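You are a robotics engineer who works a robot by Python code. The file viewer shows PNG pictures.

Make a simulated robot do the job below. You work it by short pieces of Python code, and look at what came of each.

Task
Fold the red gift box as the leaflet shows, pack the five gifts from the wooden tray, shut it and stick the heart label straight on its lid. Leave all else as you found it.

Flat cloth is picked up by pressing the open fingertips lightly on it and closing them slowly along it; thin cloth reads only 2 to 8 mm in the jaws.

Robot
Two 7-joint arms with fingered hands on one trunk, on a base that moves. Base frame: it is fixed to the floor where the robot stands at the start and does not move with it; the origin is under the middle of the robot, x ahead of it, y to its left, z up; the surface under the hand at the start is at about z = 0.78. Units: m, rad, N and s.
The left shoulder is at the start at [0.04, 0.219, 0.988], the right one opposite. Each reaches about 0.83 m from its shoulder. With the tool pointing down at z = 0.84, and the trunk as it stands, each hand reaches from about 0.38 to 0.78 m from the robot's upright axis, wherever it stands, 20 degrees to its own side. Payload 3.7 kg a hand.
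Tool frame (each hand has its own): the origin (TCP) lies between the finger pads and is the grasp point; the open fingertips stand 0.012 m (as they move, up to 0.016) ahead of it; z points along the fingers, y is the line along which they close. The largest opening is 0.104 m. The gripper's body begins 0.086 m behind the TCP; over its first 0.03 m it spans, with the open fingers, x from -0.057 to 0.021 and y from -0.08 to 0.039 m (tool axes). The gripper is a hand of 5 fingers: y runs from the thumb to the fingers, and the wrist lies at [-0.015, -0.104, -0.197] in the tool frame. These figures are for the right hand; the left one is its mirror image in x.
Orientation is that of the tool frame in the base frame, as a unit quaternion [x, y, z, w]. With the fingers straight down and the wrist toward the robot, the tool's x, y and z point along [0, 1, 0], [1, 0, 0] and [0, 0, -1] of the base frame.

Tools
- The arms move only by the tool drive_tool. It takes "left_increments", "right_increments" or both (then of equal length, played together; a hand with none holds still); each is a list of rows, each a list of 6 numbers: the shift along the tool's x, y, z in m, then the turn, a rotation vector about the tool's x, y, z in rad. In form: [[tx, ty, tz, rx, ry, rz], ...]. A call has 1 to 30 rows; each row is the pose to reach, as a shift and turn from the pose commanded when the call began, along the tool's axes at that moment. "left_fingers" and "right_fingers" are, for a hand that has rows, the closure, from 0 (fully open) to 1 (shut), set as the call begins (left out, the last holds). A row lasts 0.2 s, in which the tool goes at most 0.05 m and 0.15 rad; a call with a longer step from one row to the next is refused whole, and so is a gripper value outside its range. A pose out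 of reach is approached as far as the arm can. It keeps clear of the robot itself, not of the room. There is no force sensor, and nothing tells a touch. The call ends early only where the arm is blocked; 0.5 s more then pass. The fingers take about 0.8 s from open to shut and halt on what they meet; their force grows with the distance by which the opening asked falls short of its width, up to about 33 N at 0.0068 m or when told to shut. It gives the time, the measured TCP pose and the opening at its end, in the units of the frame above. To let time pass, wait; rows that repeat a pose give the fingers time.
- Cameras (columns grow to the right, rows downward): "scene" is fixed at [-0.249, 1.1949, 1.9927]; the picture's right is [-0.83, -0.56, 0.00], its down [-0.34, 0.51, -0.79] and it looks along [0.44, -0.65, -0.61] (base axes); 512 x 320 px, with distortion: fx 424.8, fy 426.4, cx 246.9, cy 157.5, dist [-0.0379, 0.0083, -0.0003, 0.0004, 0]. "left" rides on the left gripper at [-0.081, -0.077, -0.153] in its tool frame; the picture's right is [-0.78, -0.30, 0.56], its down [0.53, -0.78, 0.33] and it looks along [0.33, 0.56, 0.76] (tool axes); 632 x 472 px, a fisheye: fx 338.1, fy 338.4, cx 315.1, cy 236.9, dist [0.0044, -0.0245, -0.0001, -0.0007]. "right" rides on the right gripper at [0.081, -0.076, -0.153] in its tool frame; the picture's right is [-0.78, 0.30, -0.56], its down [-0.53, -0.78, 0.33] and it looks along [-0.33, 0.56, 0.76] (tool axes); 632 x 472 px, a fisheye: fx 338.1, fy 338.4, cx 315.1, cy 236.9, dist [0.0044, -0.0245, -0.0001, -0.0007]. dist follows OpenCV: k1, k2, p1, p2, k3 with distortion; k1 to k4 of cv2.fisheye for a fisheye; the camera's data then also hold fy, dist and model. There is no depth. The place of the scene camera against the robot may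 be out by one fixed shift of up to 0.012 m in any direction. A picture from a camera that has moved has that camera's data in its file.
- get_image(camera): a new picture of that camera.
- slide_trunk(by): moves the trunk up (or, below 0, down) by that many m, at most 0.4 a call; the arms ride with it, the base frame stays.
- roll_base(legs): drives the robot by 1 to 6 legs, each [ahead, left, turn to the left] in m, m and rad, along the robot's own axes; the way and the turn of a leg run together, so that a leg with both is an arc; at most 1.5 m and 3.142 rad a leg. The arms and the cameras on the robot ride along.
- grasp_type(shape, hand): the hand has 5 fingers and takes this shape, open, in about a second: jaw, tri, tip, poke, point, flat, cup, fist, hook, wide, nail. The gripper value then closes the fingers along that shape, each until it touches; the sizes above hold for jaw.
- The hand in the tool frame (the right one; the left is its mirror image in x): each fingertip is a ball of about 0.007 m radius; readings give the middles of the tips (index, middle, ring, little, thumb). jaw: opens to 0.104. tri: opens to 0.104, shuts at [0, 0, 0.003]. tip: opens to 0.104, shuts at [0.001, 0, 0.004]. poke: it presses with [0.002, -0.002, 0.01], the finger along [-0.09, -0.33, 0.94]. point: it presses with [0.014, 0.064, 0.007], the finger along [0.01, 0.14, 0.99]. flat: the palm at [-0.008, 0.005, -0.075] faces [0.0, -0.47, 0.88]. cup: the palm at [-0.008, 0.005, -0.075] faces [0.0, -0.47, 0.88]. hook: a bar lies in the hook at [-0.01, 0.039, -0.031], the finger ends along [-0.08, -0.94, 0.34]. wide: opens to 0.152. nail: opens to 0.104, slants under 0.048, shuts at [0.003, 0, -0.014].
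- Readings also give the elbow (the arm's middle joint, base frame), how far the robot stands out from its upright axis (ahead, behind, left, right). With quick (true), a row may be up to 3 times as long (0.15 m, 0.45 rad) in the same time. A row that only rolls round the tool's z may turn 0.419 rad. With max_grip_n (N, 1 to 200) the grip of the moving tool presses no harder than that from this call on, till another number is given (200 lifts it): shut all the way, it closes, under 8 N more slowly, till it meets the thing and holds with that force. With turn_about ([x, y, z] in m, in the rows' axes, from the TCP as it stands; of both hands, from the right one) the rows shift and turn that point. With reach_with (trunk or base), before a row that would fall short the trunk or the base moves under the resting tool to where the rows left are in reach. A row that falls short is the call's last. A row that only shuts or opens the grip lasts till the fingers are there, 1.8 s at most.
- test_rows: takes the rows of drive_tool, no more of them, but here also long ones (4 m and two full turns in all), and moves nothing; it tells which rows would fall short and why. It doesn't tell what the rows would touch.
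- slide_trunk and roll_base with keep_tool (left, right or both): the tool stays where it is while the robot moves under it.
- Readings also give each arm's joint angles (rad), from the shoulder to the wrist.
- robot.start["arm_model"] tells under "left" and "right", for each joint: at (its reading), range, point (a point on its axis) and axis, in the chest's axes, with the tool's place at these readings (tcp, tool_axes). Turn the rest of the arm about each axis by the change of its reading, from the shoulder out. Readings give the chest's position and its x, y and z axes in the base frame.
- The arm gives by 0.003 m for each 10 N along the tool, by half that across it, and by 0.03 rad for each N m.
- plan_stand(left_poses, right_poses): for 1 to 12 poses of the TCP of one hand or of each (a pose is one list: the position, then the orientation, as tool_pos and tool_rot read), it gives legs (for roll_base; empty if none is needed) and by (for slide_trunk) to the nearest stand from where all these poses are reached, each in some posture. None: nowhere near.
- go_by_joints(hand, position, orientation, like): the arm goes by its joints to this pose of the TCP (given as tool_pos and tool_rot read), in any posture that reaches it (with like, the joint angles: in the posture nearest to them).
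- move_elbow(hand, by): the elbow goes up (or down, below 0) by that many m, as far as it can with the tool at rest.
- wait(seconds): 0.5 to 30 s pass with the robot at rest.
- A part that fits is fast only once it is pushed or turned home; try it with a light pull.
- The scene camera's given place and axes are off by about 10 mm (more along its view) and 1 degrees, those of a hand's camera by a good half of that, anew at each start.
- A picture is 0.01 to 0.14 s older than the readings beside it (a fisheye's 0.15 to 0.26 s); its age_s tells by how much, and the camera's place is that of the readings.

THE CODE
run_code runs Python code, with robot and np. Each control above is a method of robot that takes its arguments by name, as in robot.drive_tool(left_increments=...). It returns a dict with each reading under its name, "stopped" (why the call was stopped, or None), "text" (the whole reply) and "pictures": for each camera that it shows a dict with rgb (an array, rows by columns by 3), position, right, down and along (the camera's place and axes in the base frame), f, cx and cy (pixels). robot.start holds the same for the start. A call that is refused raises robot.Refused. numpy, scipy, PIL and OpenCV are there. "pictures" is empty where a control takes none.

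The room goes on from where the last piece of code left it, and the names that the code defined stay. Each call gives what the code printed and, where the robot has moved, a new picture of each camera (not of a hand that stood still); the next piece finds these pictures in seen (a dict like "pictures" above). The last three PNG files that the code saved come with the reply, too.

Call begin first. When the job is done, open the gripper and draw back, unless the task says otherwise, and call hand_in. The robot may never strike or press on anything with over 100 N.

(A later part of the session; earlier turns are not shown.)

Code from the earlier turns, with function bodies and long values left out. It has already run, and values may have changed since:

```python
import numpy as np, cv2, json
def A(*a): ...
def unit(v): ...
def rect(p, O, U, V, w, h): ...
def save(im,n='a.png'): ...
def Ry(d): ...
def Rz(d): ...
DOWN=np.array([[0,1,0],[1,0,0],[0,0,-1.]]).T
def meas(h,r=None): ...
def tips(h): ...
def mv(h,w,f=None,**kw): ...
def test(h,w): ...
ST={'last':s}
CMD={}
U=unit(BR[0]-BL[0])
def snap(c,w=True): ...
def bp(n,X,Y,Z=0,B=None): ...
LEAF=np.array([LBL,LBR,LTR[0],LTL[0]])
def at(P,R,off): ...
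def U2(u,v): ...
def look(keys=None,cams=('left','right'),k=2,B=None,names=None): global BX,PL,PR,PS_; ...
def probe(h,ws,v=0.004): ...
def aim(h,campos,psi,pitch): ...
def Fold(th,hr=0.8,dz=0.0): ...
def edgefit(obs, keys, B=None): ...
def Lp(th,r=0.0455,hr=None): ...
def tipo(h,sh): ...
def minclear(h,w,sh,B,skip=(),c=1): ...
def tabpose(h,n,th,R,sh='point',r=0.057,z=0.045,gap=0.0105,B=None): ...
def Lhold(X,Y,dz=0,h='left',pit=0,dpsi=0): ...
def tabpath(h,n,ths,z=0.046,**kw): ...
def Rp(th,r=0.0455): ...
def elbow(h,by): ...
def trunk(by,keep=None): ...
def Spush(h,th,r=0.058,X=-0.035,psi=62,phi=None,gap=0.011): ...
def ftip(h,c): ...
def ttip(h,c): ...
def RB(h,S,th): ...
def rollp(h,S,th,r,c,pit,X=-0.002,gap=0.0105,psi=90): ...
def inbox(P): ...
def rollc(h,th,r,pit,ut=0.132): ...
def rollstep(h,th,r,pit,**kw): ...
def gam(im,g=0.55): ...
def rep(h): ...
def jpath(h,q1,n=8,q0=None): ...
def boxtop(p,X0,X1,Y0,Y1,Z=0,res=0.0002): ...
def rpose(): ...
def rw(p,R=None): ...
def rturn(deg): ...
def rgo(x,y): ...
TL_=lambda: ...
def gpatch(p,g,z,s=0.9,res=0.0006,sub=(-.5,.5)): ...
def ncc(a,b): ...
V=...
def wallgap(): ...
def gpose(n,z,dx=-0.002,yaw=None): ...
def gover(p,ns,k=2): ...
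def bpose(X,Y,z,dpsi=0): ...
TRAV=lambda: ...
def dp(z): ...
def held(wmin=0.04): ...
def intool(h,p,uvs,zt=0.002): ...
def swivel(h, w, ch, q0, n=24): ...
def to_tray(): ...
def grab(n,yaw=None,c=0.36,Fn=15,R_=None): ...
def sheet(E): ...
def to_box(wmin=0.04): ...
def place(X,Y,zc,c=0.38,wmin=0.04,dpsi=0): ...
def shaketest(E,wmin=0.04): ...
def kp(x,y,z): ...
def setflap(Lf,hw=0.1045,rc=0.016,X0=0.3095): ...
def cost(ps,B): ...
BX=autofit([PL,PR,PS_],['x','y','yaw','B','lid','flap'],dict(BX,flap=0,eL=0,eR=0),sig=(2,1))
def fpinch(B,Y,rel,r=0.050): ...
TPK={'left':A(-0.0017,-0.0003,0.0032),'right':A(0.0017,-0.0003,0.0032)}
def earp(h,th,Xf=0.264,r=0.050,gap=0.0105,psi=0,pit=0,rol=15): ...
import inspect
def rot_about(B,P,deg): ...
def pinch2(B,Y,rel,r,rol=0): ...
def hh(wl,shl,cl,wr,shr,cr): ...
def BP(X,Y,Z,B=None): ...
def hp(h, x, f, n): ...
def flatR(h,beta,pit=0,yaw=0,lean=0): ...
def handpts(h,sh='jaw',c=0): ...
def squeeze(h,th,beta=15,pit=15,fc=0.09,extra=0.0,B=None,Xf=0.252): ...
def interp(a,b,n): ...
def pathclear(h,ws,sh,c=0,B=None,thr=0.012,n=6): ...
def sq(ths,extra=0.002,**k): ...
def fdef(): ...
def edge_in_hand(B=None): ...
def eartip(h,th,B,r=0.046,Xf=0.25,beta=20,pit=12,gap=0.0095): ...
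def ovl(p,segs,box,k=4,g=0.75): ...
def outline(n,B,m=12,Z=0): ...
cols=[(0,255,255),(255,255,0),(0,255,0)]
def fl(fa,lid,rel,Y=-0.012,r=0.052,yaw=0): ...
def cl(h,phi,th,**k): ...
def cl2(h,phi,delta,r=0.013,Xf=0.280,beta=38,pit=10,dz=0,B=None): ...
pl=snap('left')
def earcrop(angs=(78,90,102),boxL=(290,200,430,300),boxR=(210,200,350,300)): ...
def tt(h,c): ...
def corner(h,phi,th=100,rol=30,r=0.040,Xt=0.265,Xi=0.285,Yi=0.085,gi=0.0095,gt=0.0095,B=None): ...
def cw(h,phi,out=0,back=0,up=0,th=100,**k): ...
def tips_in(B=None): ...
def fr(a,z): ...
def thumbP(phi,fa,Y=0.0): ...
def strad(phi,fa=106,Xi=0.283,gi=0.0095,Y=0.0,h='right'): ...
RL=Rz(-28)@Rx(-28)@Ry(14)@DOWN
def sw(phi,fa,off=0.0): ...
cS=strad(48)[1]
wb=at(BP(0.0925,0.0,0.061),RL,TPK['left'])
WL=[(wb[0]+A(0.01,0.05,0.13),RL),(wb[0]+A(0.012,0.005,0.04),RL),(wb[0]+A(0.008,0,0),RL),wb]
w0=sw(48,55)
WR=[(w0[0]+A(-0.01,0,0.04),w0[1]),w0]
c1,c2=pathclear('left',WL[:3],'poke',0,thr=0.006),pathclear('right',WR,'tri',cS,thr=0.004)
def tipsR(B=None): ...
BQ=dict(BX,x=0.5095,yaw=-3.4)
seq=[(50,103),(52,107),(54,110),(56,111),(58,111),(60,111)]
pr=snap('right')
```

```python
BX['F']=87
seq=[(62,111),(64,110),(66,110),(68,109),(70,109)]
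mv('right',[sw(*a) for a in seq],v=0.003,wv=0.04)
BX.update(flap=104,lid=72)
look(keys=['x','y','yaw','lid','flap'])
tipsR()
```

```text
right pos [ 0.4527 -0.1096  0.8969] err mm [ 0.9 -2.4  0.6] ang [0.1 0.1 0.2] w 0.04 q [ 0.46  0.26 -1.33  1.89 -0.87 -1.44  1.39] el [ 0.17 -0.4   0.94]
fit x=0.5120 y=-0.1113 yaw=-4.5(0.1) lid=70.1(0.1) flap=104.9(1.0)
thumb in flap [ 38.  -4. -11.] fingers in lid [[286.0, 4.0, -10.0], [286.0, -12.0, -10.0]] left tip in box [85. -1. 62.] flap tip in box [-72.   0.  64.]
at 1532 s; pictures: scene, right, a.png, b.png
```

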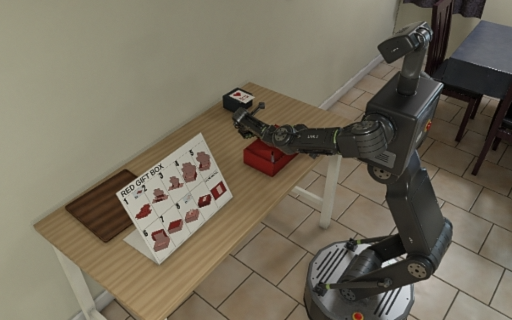

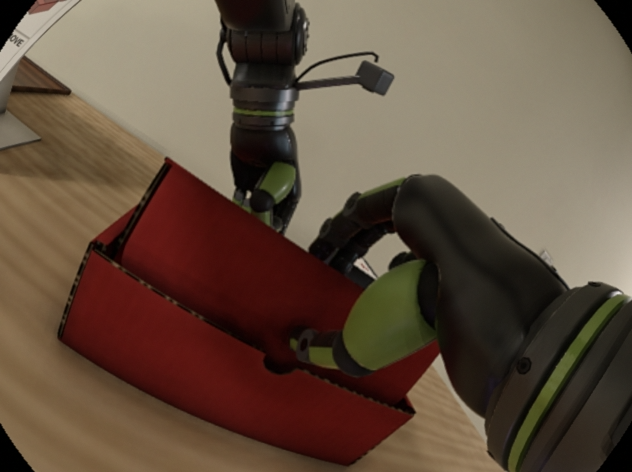

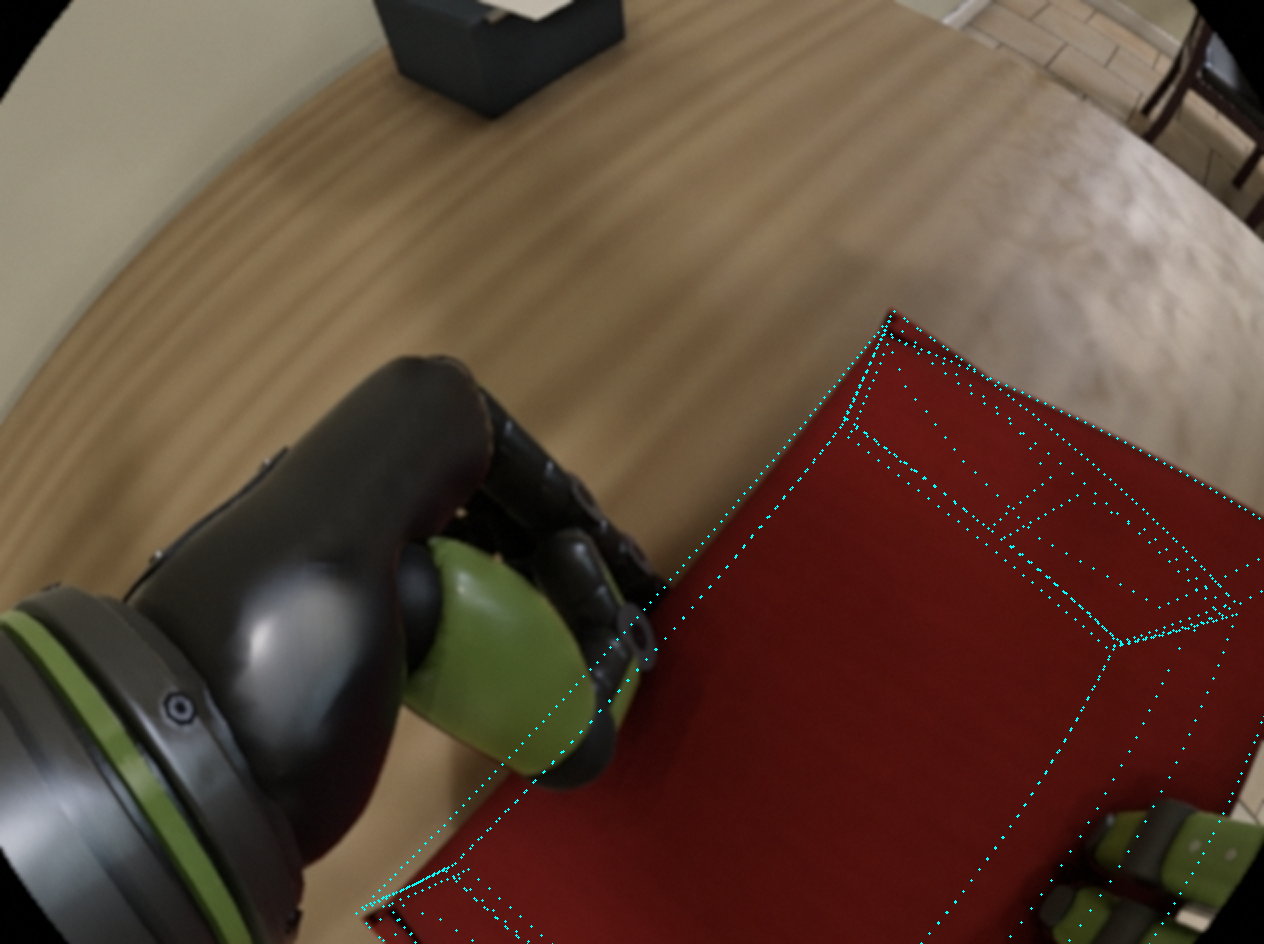

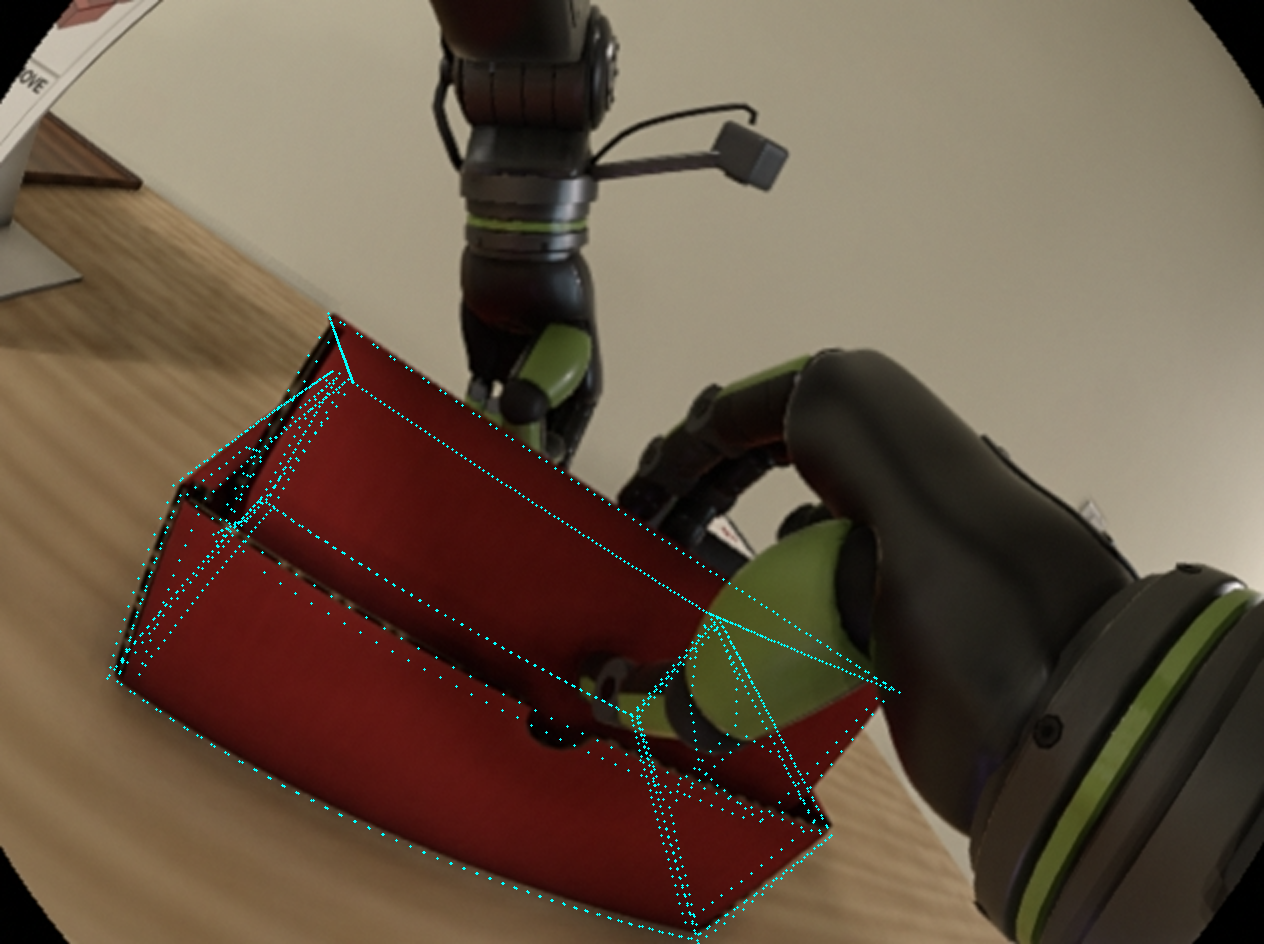

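```python
BQ=dict(BX,x=0.511,yaw=-3.9)
D_=handpts('right','tri',cS); FM=(D_['i'][-1,:3]+D_['m'][-1,:3])/2
p,R=CMD['right']; F0=p+R@FM
O2=bp('lid',0,0,0,dict(BQ,lid=70)); 
def lidP(phi,Xi=0.286,Y=-0.003,g=0.0095): return bp('lid',Xi,Y,-g,dict(BQ,lid=phi))
print(F0,lidP(70))
Rb=Rz(BQ['yaw'])
def Rpit(d): return Rb@Ry(d)@Rb.T@R
ws=[at(F0+(lidP(71)-F0)*t,Rpit(34*t),FM) for t in np.linspace(0.1,1,10)]
print(test('right',ws+[at(lidP(ph),Rpit(34),FM) for ph in (80,91)])[:50],hh(CMD['left'],'poke',0,at(lidP(91),Rpit(34),FM),'tri',cS))
mv('right',ws,v=0.004,wv=0.06)
mv('right',[at(lidP(ph),Rpit(34),FM) for ph in range(72,87,2)],v=0.003)
BX.update(flap=90,lid=86)
look(keys=['x','y','yaw','lid'])
tipsR()
```

```text
[ 0.4766 -0.1107  0.9106] [ 0.4733 -0.1117  0.9123]
every row is in reach
right fingertips at the last 0.09828699694072703
right pos [ 0.4444 -0.1101  0.9131] err mm [ 0.5 -2.3  0.8] ang [ 0.2 -0.1  0.3] w 0.0407 q [ 0.57  0.13 -1.    1.97 -0.14 -1.73  0.99] el [ 0.2  -0.36  0.96]
right pos [ 0.4354 -0.1092  0.8805] err mm [ 1.2 -2.   0.6] ang [ 0.1 -0.3  0.3] w 0.0397 q [ 0.52  0.16 -1.05  1.95 -0.19 -1.66  1.04] el [ 0.19 -0.37  0.95]
fit x=0.5078 y=-0.1100 yaw=-3.6(0.1) lid=84.7(0.2)
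thumb in flap [  5.  -4. -28.] fingers in lid [[283.0, 4.0, -10.0], [285.0, -12.0, -11.0]] left tip in box [90. -3. 61.] flap tip in box [-81.  -0.  27.]
at 1539 s; pictures: scene, right, a.png, b.png
```

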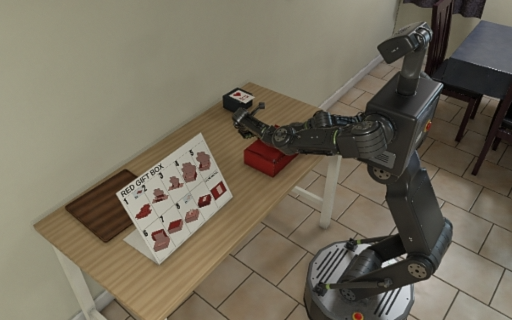

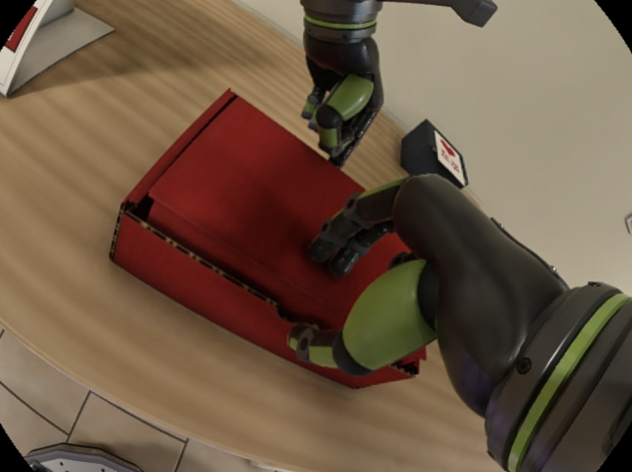

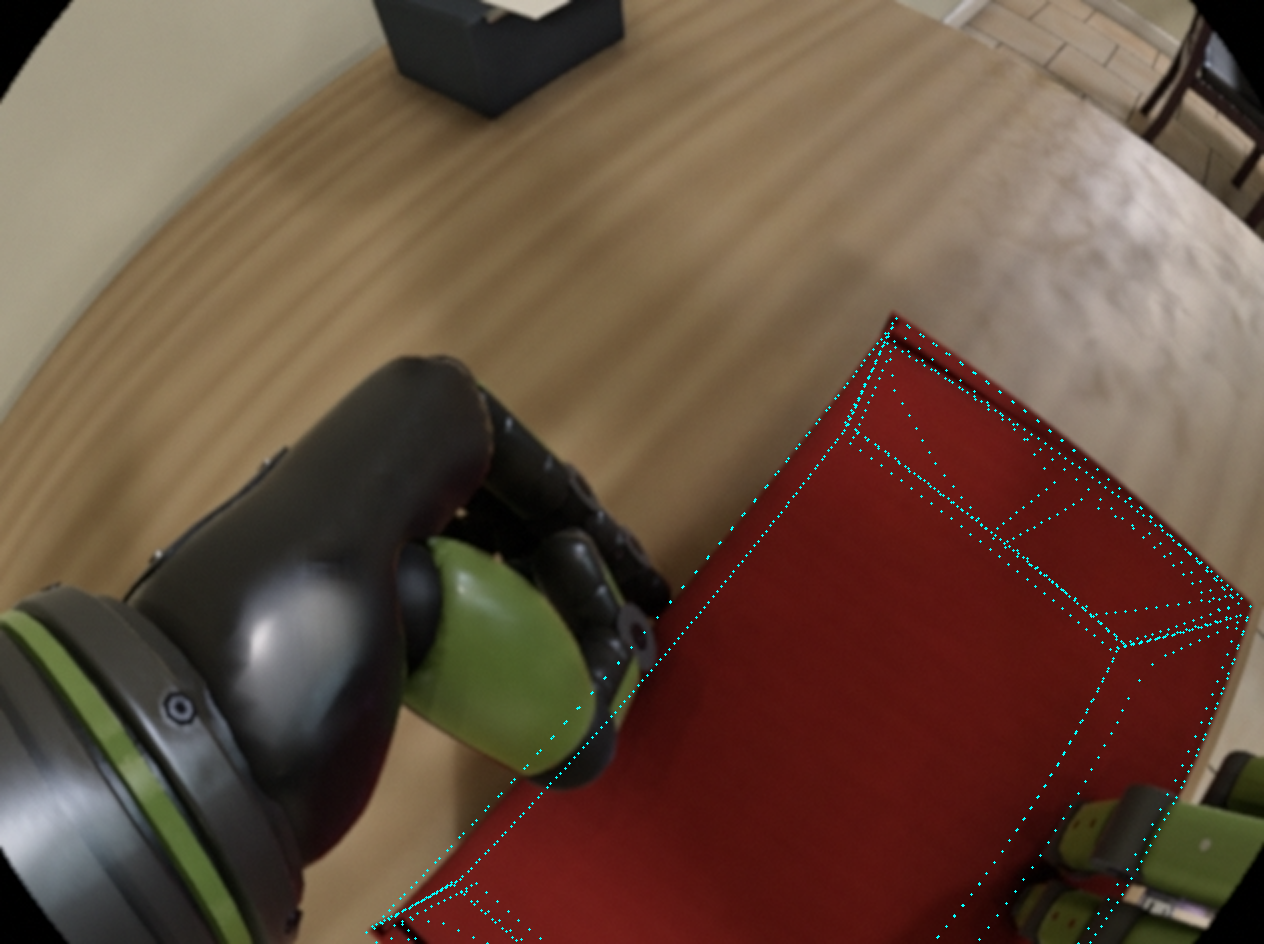

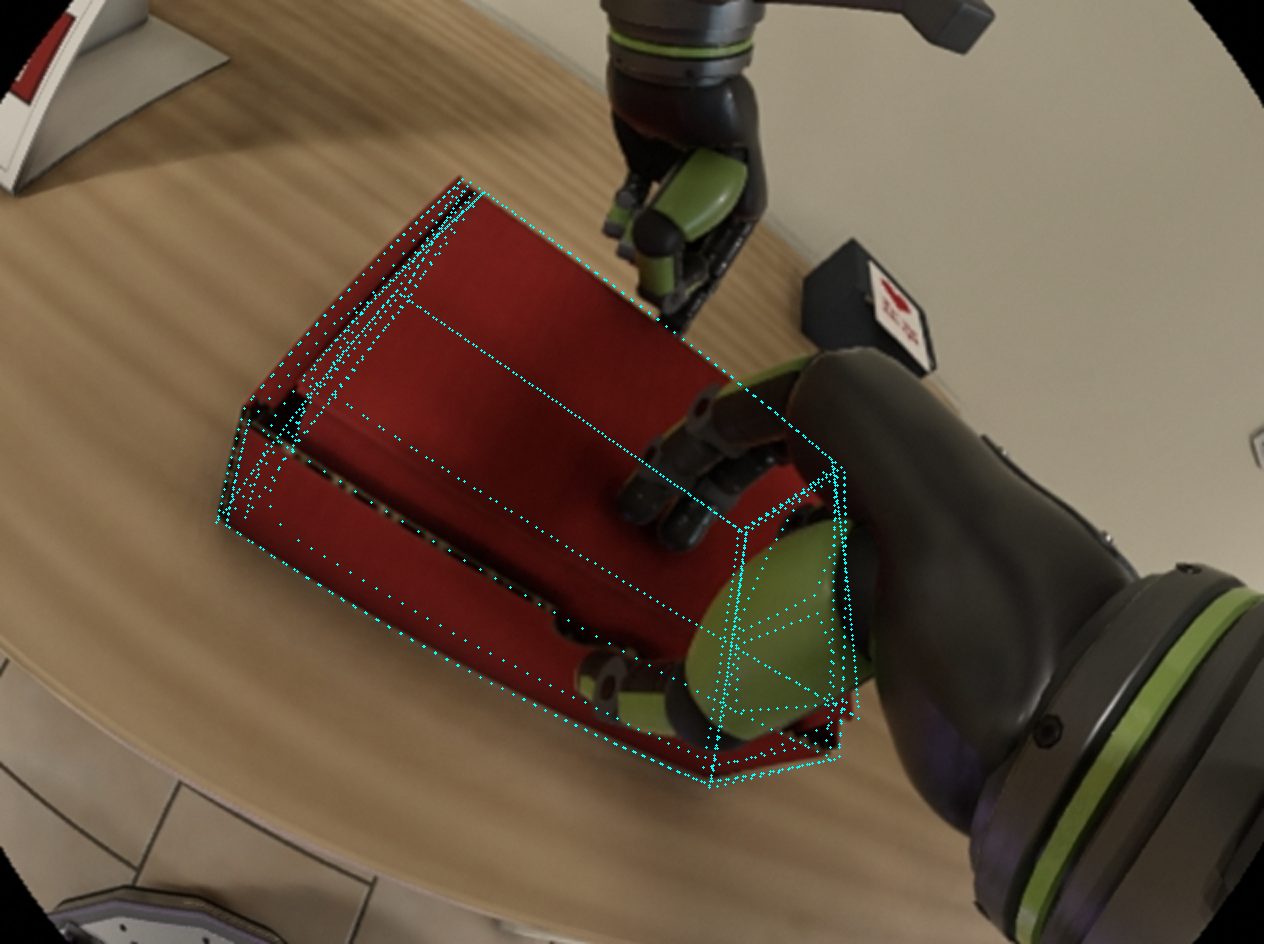

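```python
BQ=dict(BQ,x=0.509)
for ph in (88,90,91.5,93,94.5,96):
    mv('right',[at(lidP(ph),Rpit(34),FM)],v=0.002,quiet=True)
    p,R_=meas('right')[:2]; e=(p-CMD['right'][0])*1000
    T=tips('right'); tz=(T[:2,2].mean())
    print(ph,np.round(e,1),'tips z',np.round(T[:2,2],4),'cmd',round(lidP(ph)[2],4))
    if tz-lidP(ph)[2]>0.006: break
BX.update(lid=91)
look(keys=['x','y','yaw','lid'])
tipsR()
```

```text
88 [-0.3 -1.6  0. ] tips z [0.8763 0.8766] cmd 0.8733
90 [ 1.5 -1.7 -0.3] tips z [0.8715 0.8722] cmd 0.8688
91.5 [ 1.4 -3.   1.1] tips z [0.8695 0.8697] cmd 0.8654
93 [ 0.8 -1.6  0.1] tips z [0.8651 0.8653] cmd 0.862
94.5 [ 2.  -2.2  2. ] tips z [0.864  0.8647] cmd 0.8586
96 [ 2.2 -2.   4.9] tips z [0.8636 0.8644] cmd 0.8552
fit x=0.5096 y=-0.1096 yaw=-2.9(0.1) lid=91.2(33.3)
thumb in flap [  2.  -4. -31.] fingers in lid [[285.0, 5.0, -7.0], [286.0, -13.0, -8.0]] left tip in box [88. -4. 62.] flap tip in box [-74.   0.   8.]
at 1545 s; pictures: scene, right, a.png, b.png
```

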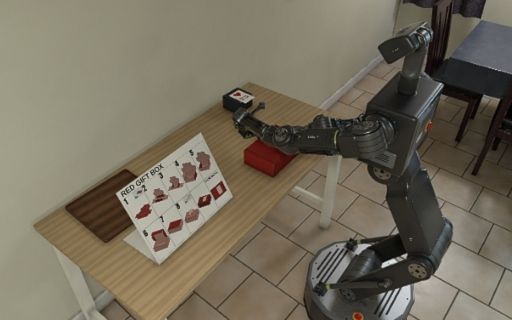

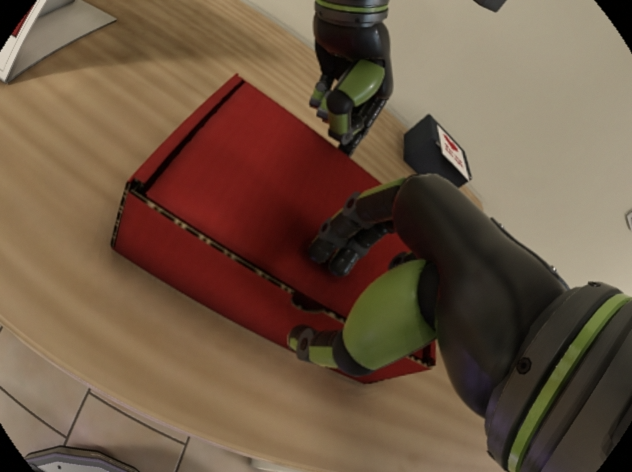

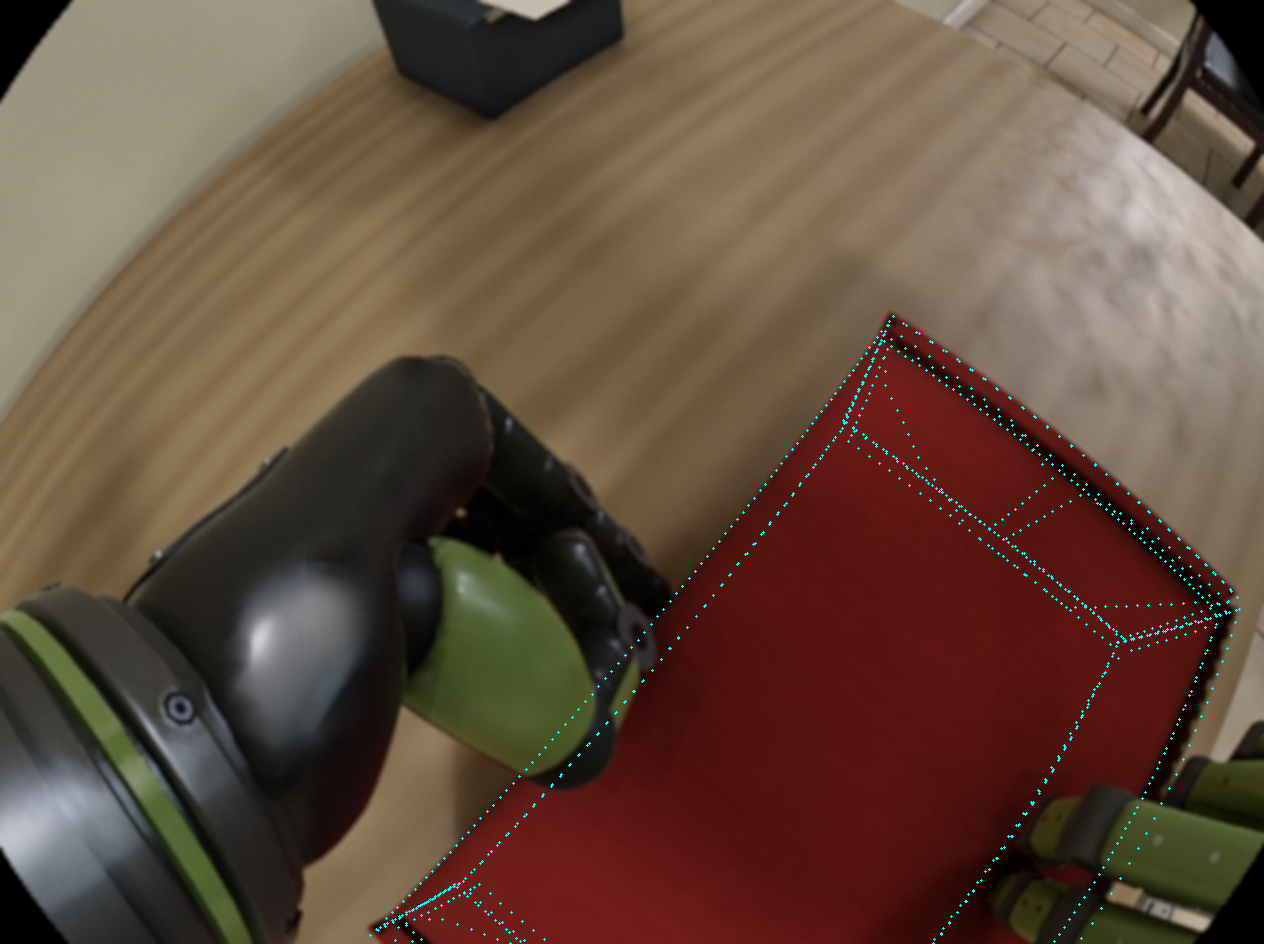

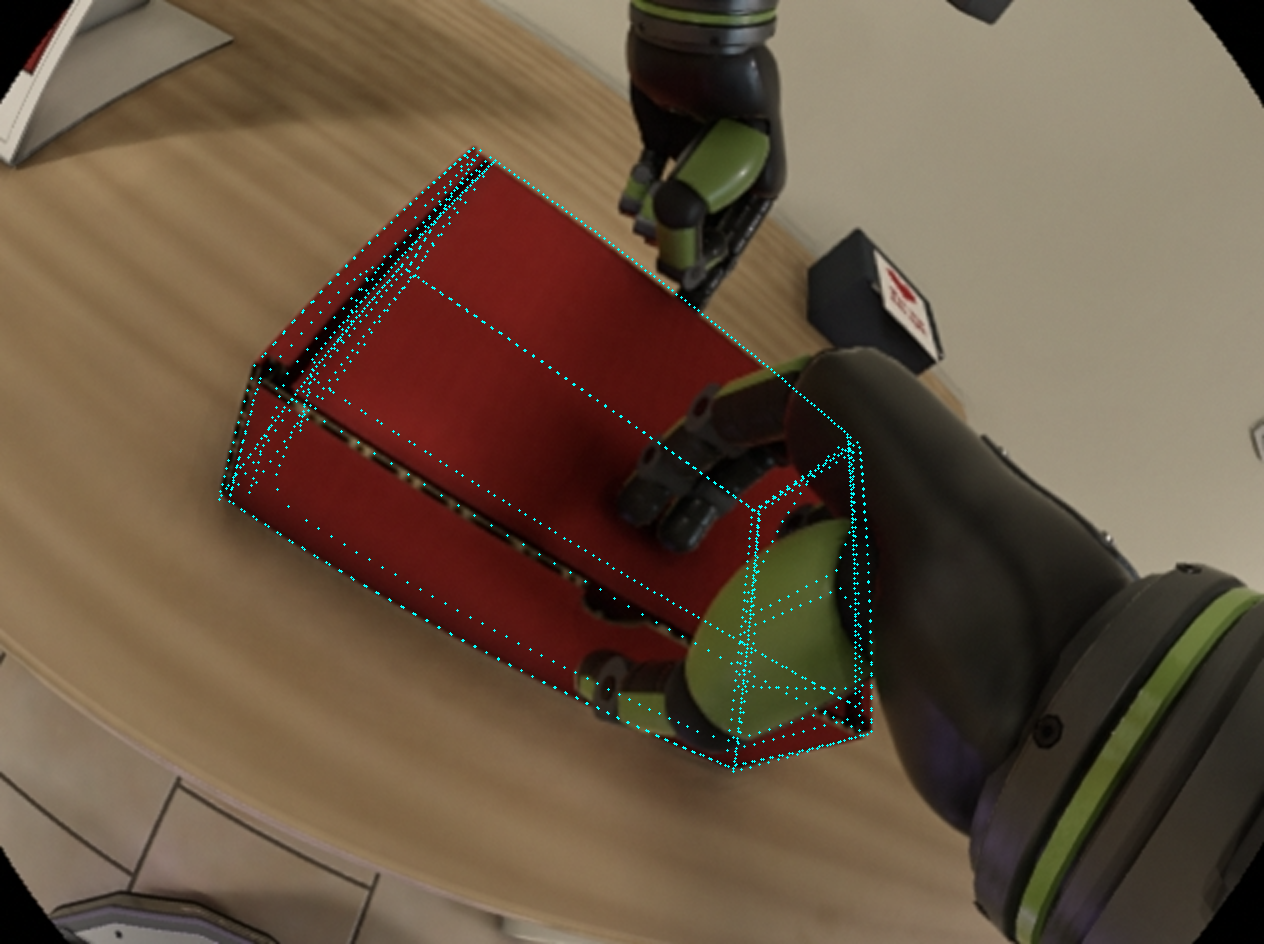

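```python
p,R=CMD['right']
mv('right',[(p+A(0,0,0.02),R)],v=0.002)
mv('right',[(p+A(-0.03,-0.03,0.09),R)],v=0.02)
pl_,Rl_=CMD['left']
mv('left',[(pl_+A(0.012,0,0.0),Rl_),(pl_+A(0.012,0.01,0.06),Rl_),(pl_+A(-0.06,0.16,0.13),Rl_)],v=0.015)
robot.wait(seconds=3)
look(keys=['x','y','yaw'],cams=('left','right','scene'))
```

```text
right pos [ 0.4316 -0.1082  0.8772] err mm [ 1.1 -1.1 -0.1] ang [-0.1 -0.   0.1] w 0.0401 q [ 0.51  0.16 -1.04  1.96 -0.2  -1.67  1.04] el [ 0.18 -0.36  0.94]
right pos [ 0.4014 -0.1396  0.9479] err mm [ 0.9 -2.5  0.6] ang [ 0.  -0.1  0.1] w 0.0401 q [ 0.56  0.19 -0.98  2.21 -0.13 -1.91  0.96] el [ 0.19 -0.37  0.95]
left pos [0.5393 0.0467 0.971 ] err mm [ 1.6  0.1 -0.9] ang [ 0.1 -0.2 -0.1] w 0.0002 q [ 1.07  0.67 -0.87  1.3   1.54 -1.38  0.1 ] el [0.28 0.29 1.1 ]
fit x=0.5064 y=-0.1106 yaw=-3.0(0.2)
at 1557 s; pictures: scene, right, left, a.png, b.png, c.png
```

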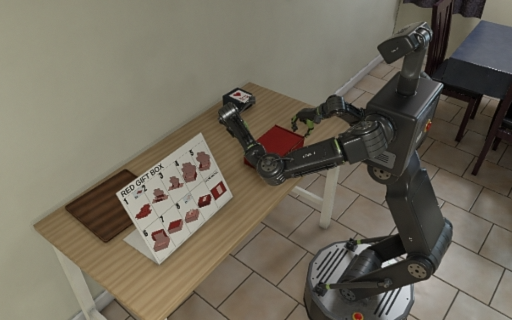

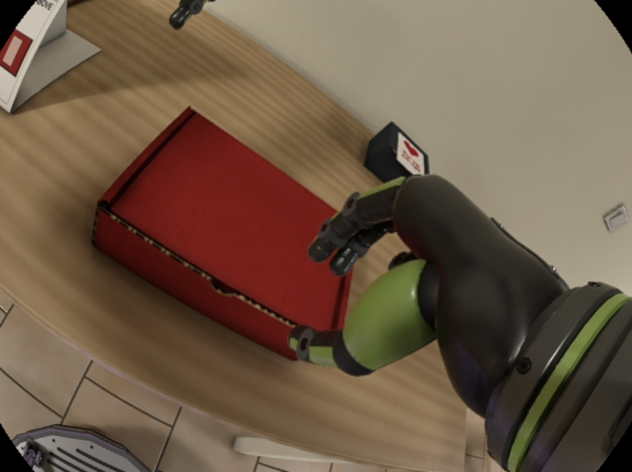

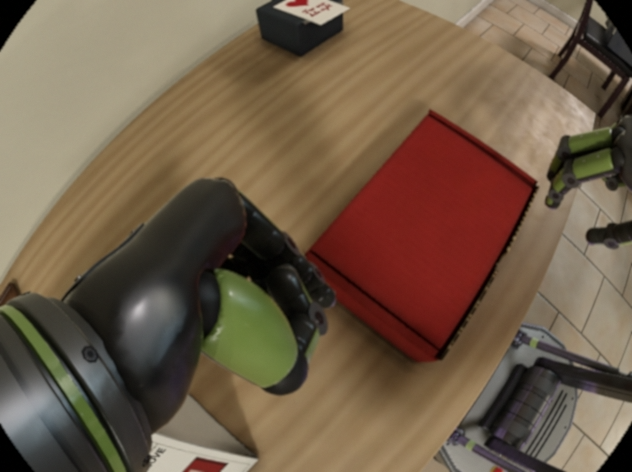

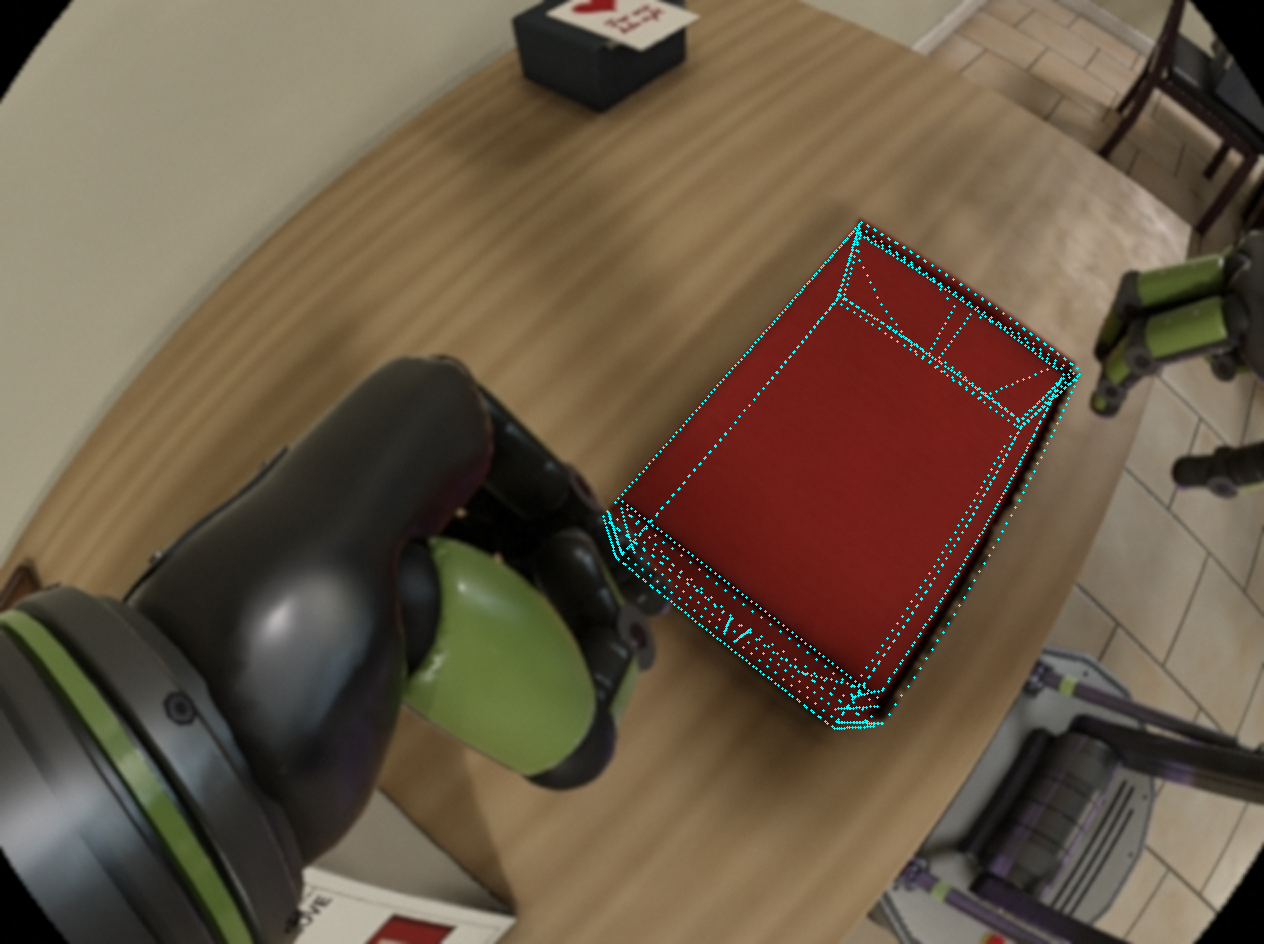

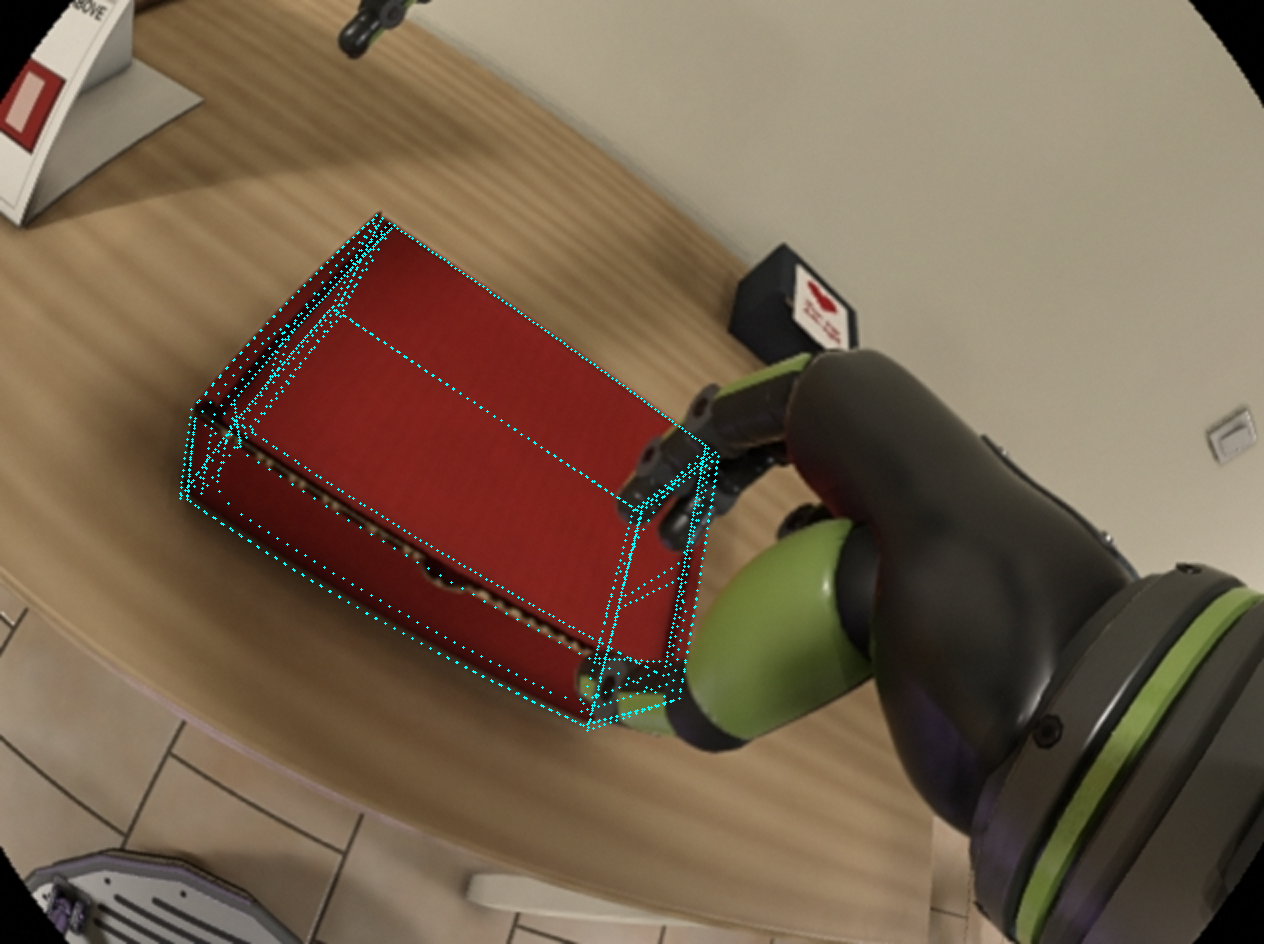

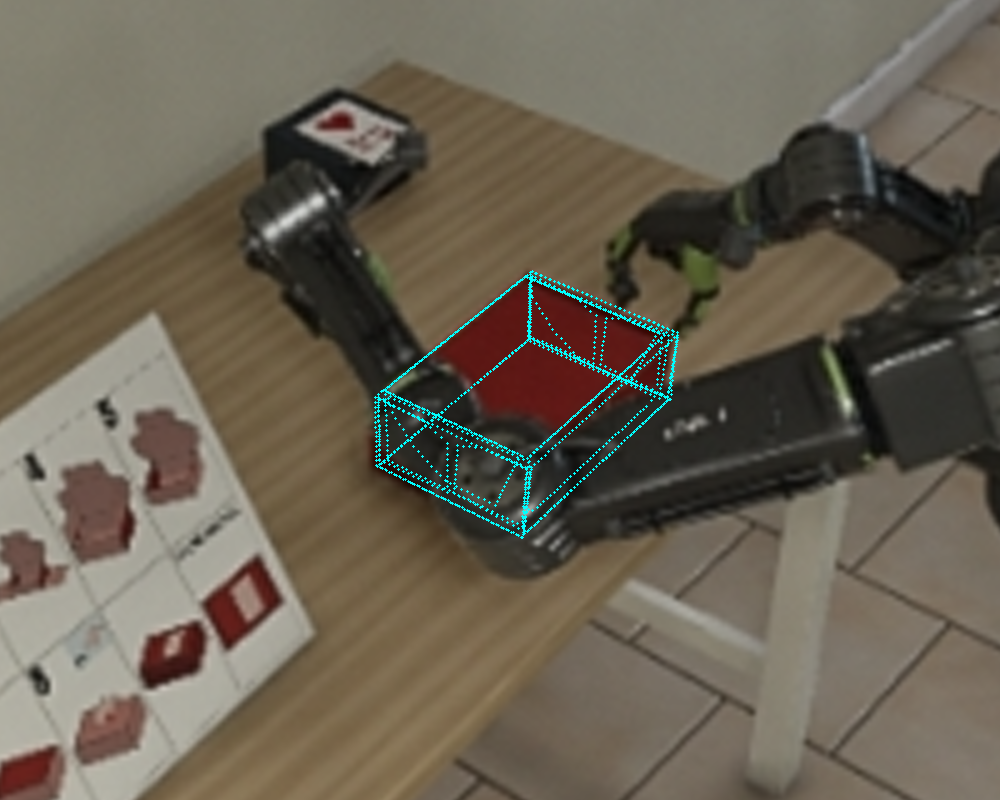

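```python
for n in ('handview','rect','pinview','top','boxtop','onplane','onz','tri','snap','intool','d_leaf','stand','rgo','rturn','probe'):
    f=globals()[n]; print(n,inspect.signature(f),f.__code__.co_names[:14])
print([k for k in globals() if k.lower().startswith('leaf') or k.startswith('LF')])
pl=snap('left'); print({k:(np.round(v,3) if k!='rgb' and not isinstance(v,str) else None) for k,v in pl.items()})
```

```text
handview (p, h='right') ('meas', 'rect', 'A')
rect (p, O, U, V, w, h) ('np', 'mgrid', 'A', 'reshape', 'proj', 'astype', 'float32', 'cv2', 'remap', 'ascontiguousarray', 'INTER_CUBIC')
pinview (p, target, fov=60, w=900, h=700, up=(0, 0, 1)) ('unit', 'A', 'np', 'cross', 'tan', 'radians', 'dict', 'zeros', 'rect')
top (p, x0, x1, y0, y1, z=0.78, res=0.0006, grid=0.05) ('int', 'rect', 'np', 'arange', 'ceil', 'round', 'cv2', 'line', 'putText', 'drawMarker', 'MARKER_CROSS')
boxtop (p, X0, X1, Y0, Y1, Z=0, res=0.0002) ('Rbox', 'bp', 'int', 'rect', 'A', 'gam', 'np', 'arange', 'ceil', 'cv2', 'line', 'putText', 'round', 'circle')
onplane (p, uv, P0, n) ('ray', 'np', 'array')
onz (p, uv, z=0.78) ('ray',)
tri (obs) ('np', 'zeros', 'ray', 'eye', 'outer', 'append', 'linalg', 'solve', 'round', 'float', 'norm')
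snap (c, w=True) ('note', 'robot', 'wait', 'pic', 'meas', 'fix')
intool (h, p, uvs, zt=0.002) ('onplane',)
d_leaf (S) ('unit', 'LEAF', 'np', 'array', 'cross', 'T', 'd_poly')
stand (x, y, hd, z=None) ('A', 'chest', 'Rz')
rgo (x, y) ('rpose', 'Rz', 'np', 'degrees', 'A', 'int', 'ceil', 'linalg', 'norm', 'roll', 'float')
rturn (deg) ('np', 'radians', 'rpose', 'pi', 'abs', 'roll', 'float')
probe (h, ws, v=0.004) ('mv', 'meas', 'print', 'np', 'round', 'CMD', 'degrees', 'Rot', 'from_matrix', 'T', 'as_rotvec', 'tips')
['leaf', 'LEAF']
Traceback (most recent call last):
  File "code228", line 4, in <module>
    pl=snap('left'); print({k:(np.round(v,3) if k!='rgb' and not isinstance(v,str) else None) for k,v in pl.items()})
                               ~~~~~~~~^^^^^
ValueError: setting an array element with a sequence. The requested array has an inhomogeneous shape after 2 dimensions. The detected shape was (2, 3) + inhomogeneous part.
at 1557 s; pictures: scene
```

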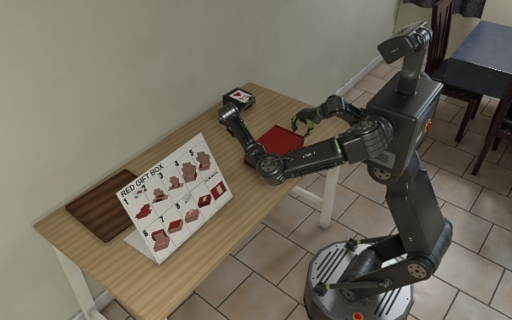

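```python
print(LEAF)
Rv=Rz(-3)@Ry(-42)@DOWN
wv_=(A(0.357,0.298,0.96)-Rv@A(-0.081,-0.077,-0.153),Rv)
p,R=CMD['left']
ws=[(A(0.44,0.10,1.03),Rz(-10)@Ry(-25)@DOWN),(A(0.42,0.33,0.97),Rv),wv_]
c1=pathclear('left',ws,'poke',0,thr=0.03); print(c1,test('left',ws)[:60])
assert not c1
mv('left',ws,v=0.03)
pl=snap('left')
L0=A(0.527,0.628,0.78); L1=A(0.511,0.213,0.78); L2=A(0.66,0.207,1.04)
U=unit(L1-L0); V=unit(L2-L1)
def leafview(p,u0,u1,v0,v1,res=0.0002):
    return rect(p,L1+U*u0+V*v1,U*res,-V*res,int((u1-u0)/res),int((v1-v0)/res))
save(gam(leafview(pl,-0.26,0.01,0.0,0.15),0.9),'a.png')
```

```text
[[0.5273 0.6281 0.777 ]
 [0.5111 0.2134 0.777 ]
 [0.6605 0.2073 1.0395]
 [0.6787 0.6258 1.0395]]
['0.0:l-LEAF:110 palm-LEAF:108', '2.2:i-LEAF:103', '2.3:i-LEAF:83 m-LEAF:102 r-LEAF:110 t-LEAF:115', '2.4:i-LEAF:62 m-LEAF:82 r-LEAF:90 l-LEAF:101 t-LEAF:95', '2.5:i-LEAF:42 m-LEAF:61 r-LEAF:69 l-LEAF:81 t-LEAF:74 palm-LEAF:110'] every row is in reach
left fingertips at the last pose, as n
Traceback (most recent call last):
  File "code229", line 7, in <module>
    assert not c1
           ^^^^^^
AssertionError
at 1557 s; pictures: scene
```

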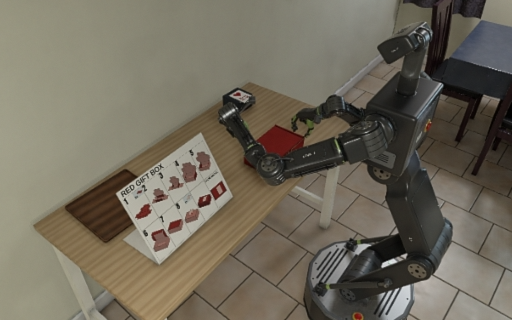

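```python
mv('left',ws,v=0.03)
pl=snap('left')
L0,L1,L2=LEAF[0],LEAF[1],LEAF[2]
U=unit(L1-L0); V=unit(L2-L1)
def leafview(p,u0,u1,v0,v1,res=0.0002):
    return rect(p,L1+U*u0+V*v1,U*res,-V*res,int((u1-u0)/res),int((v1-v0)/res))
save(gam(leafview(pl,-0.26,0.01,0.0,0.15),0.9),'a.png')
```

```text
left pos [0.5213 0.3691 0.8974] err mm [ 0.7 -1.4 -0.4] ang [-0.   0.2 -0.1] w 0.0002 q [ 0.49  1.44 -1.18  1.59 -1.4  -0.5   2.87] el [0.09 0.42 1.16]
at 1562 s; pictures: scene, left, a.png
```

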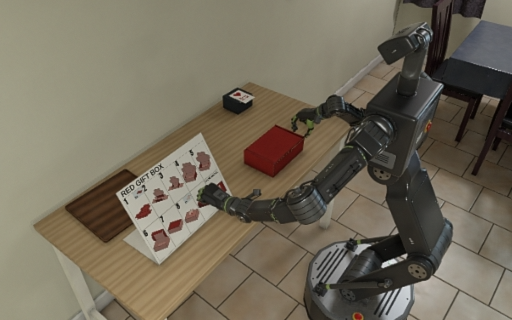

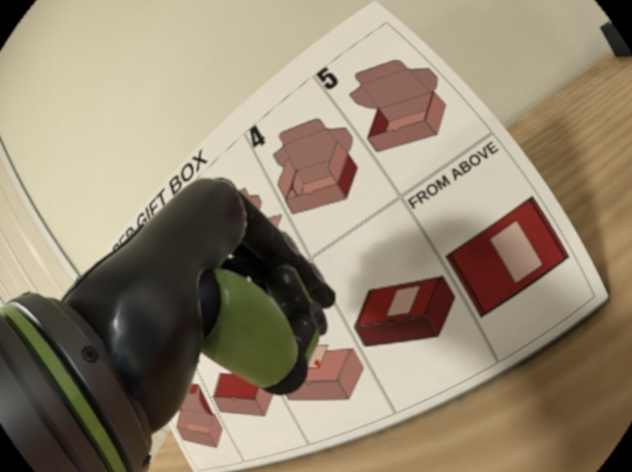

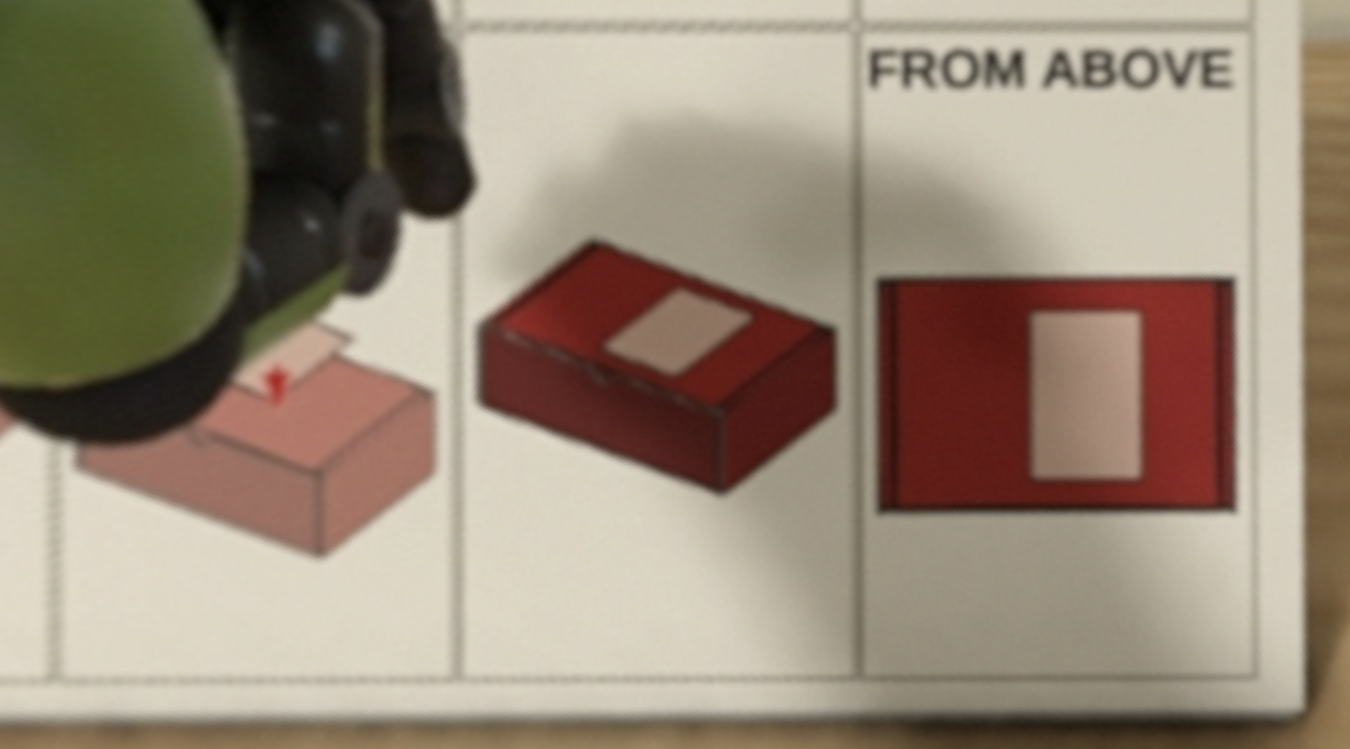

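```python
mv('left',[ws[1],(A(0.42,0.16,1.02),Rz(-10)@Ry(-20)@DOWN)],v=0.03)
print({k:v for k,v in ST['last'].items() if k not in('pictures','text') and ('stand' in k or 'chest' in k or 'out' in k or 'base' in k)})
print(ST['last']['text'][:1500])
Rv=Rz(-15)@Ry(-35)@DOWN
w=(A(0.70,-0.40,0.96),Rv)
print(test('right',[(A(0.50,-0.33,1.0),Rz(-8)@Ry(-20)@DOWN),w])[:200])
```

```text
left pos [0.421  0.1594 1.0213] err mm [ 1.  -0.6  1.3] ang [ 0.2 -0.1 -0.1] w 0.0002 q [ 0.08  1.51 -0.26  2.47  0.53 -0.89  1.12] el [0.07 0.43 1.19]
{"left joints allow a turn about the tool's z of": [5.411, -0.175], 'stands out': [0.468, 0.304, 0.606, 0.338], 'chest position': [-0.0069, -0.1022, 1.2164], 'chest axes': [[0.9992, -0.0393, -0.0012], [0.0393, 0.9992, -0.0019], [0.0013, 0.0018, 1.0]]}
t: 1565.1
left_tool_pos: [0.421, 0.1594, 1.0213]
left_tool_rot: [0.755, 0.632, 0.113, 0.132]
left_grip_width: 0.0002
left_shape: poke
left_fingertips: [[-0.0017, 0.0014, 0.0032], [0.0096, -0.0043, -0.047], [0.0254, -0.0071, -0.055], [0.0366, -0.0075, -0.0612], [-0.0059, -0.0028, -0.0408]]
left_joint angles: [0.077, 1.506, -0.257, 2.466, 0.527, -0.89, 1.119]
left_elbow: [0.0723, 0.4279, 1.1919]
right_tool_pos: [0.4006, -0.1389, 0.948]
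right_tool_rot: [0.725, 0.683, 0.06, 0.062]
right_grip_width: 0.0401
right_shape: tri
right_fingertips: [[0.0089, 0.0275, 0.0039], [-0.009, 0.0271, 0.0039], [-0.0248, -0.007, -0.0551], [-0.0358, -0.0079, -0.0622], [-0.0006, -0.0278, 0.0027]]
right_joint angles: [0.55, 0.194, -0.977, 2.203, -0.133, -1.899, 0.96]
right_elbow: [0.1939, -0.3781, 0.9536]
left joints allow a turn about the tool's z of: [5.411, -0.175]
trunk travel left (down, up): [-0.451, 0.021]
robot x, y, heading: [-0.0073, -0.1059, -0.045]
stands out: [0.468, 0.304, 0.606, 0.338]
chest position: [-0.0069, -0.1022, 1.2164]
chest axes: [[0.9992, -0.0393, -0.0012], [0.0393, 0.9992, -0.0019], [0.0013, 0.0018, 1.0]]
every row is in reach
right fingertips at the last pose, as now bent (base frame): [[0.727, -0.399, 0.973], [0.722, -0.417, 0.973], [0.658, -0.417, 1.002], [0.651, -0.426, 1.007], [0.68, -0.396, 0.942
at 1565 s; pictures: scene, left
```

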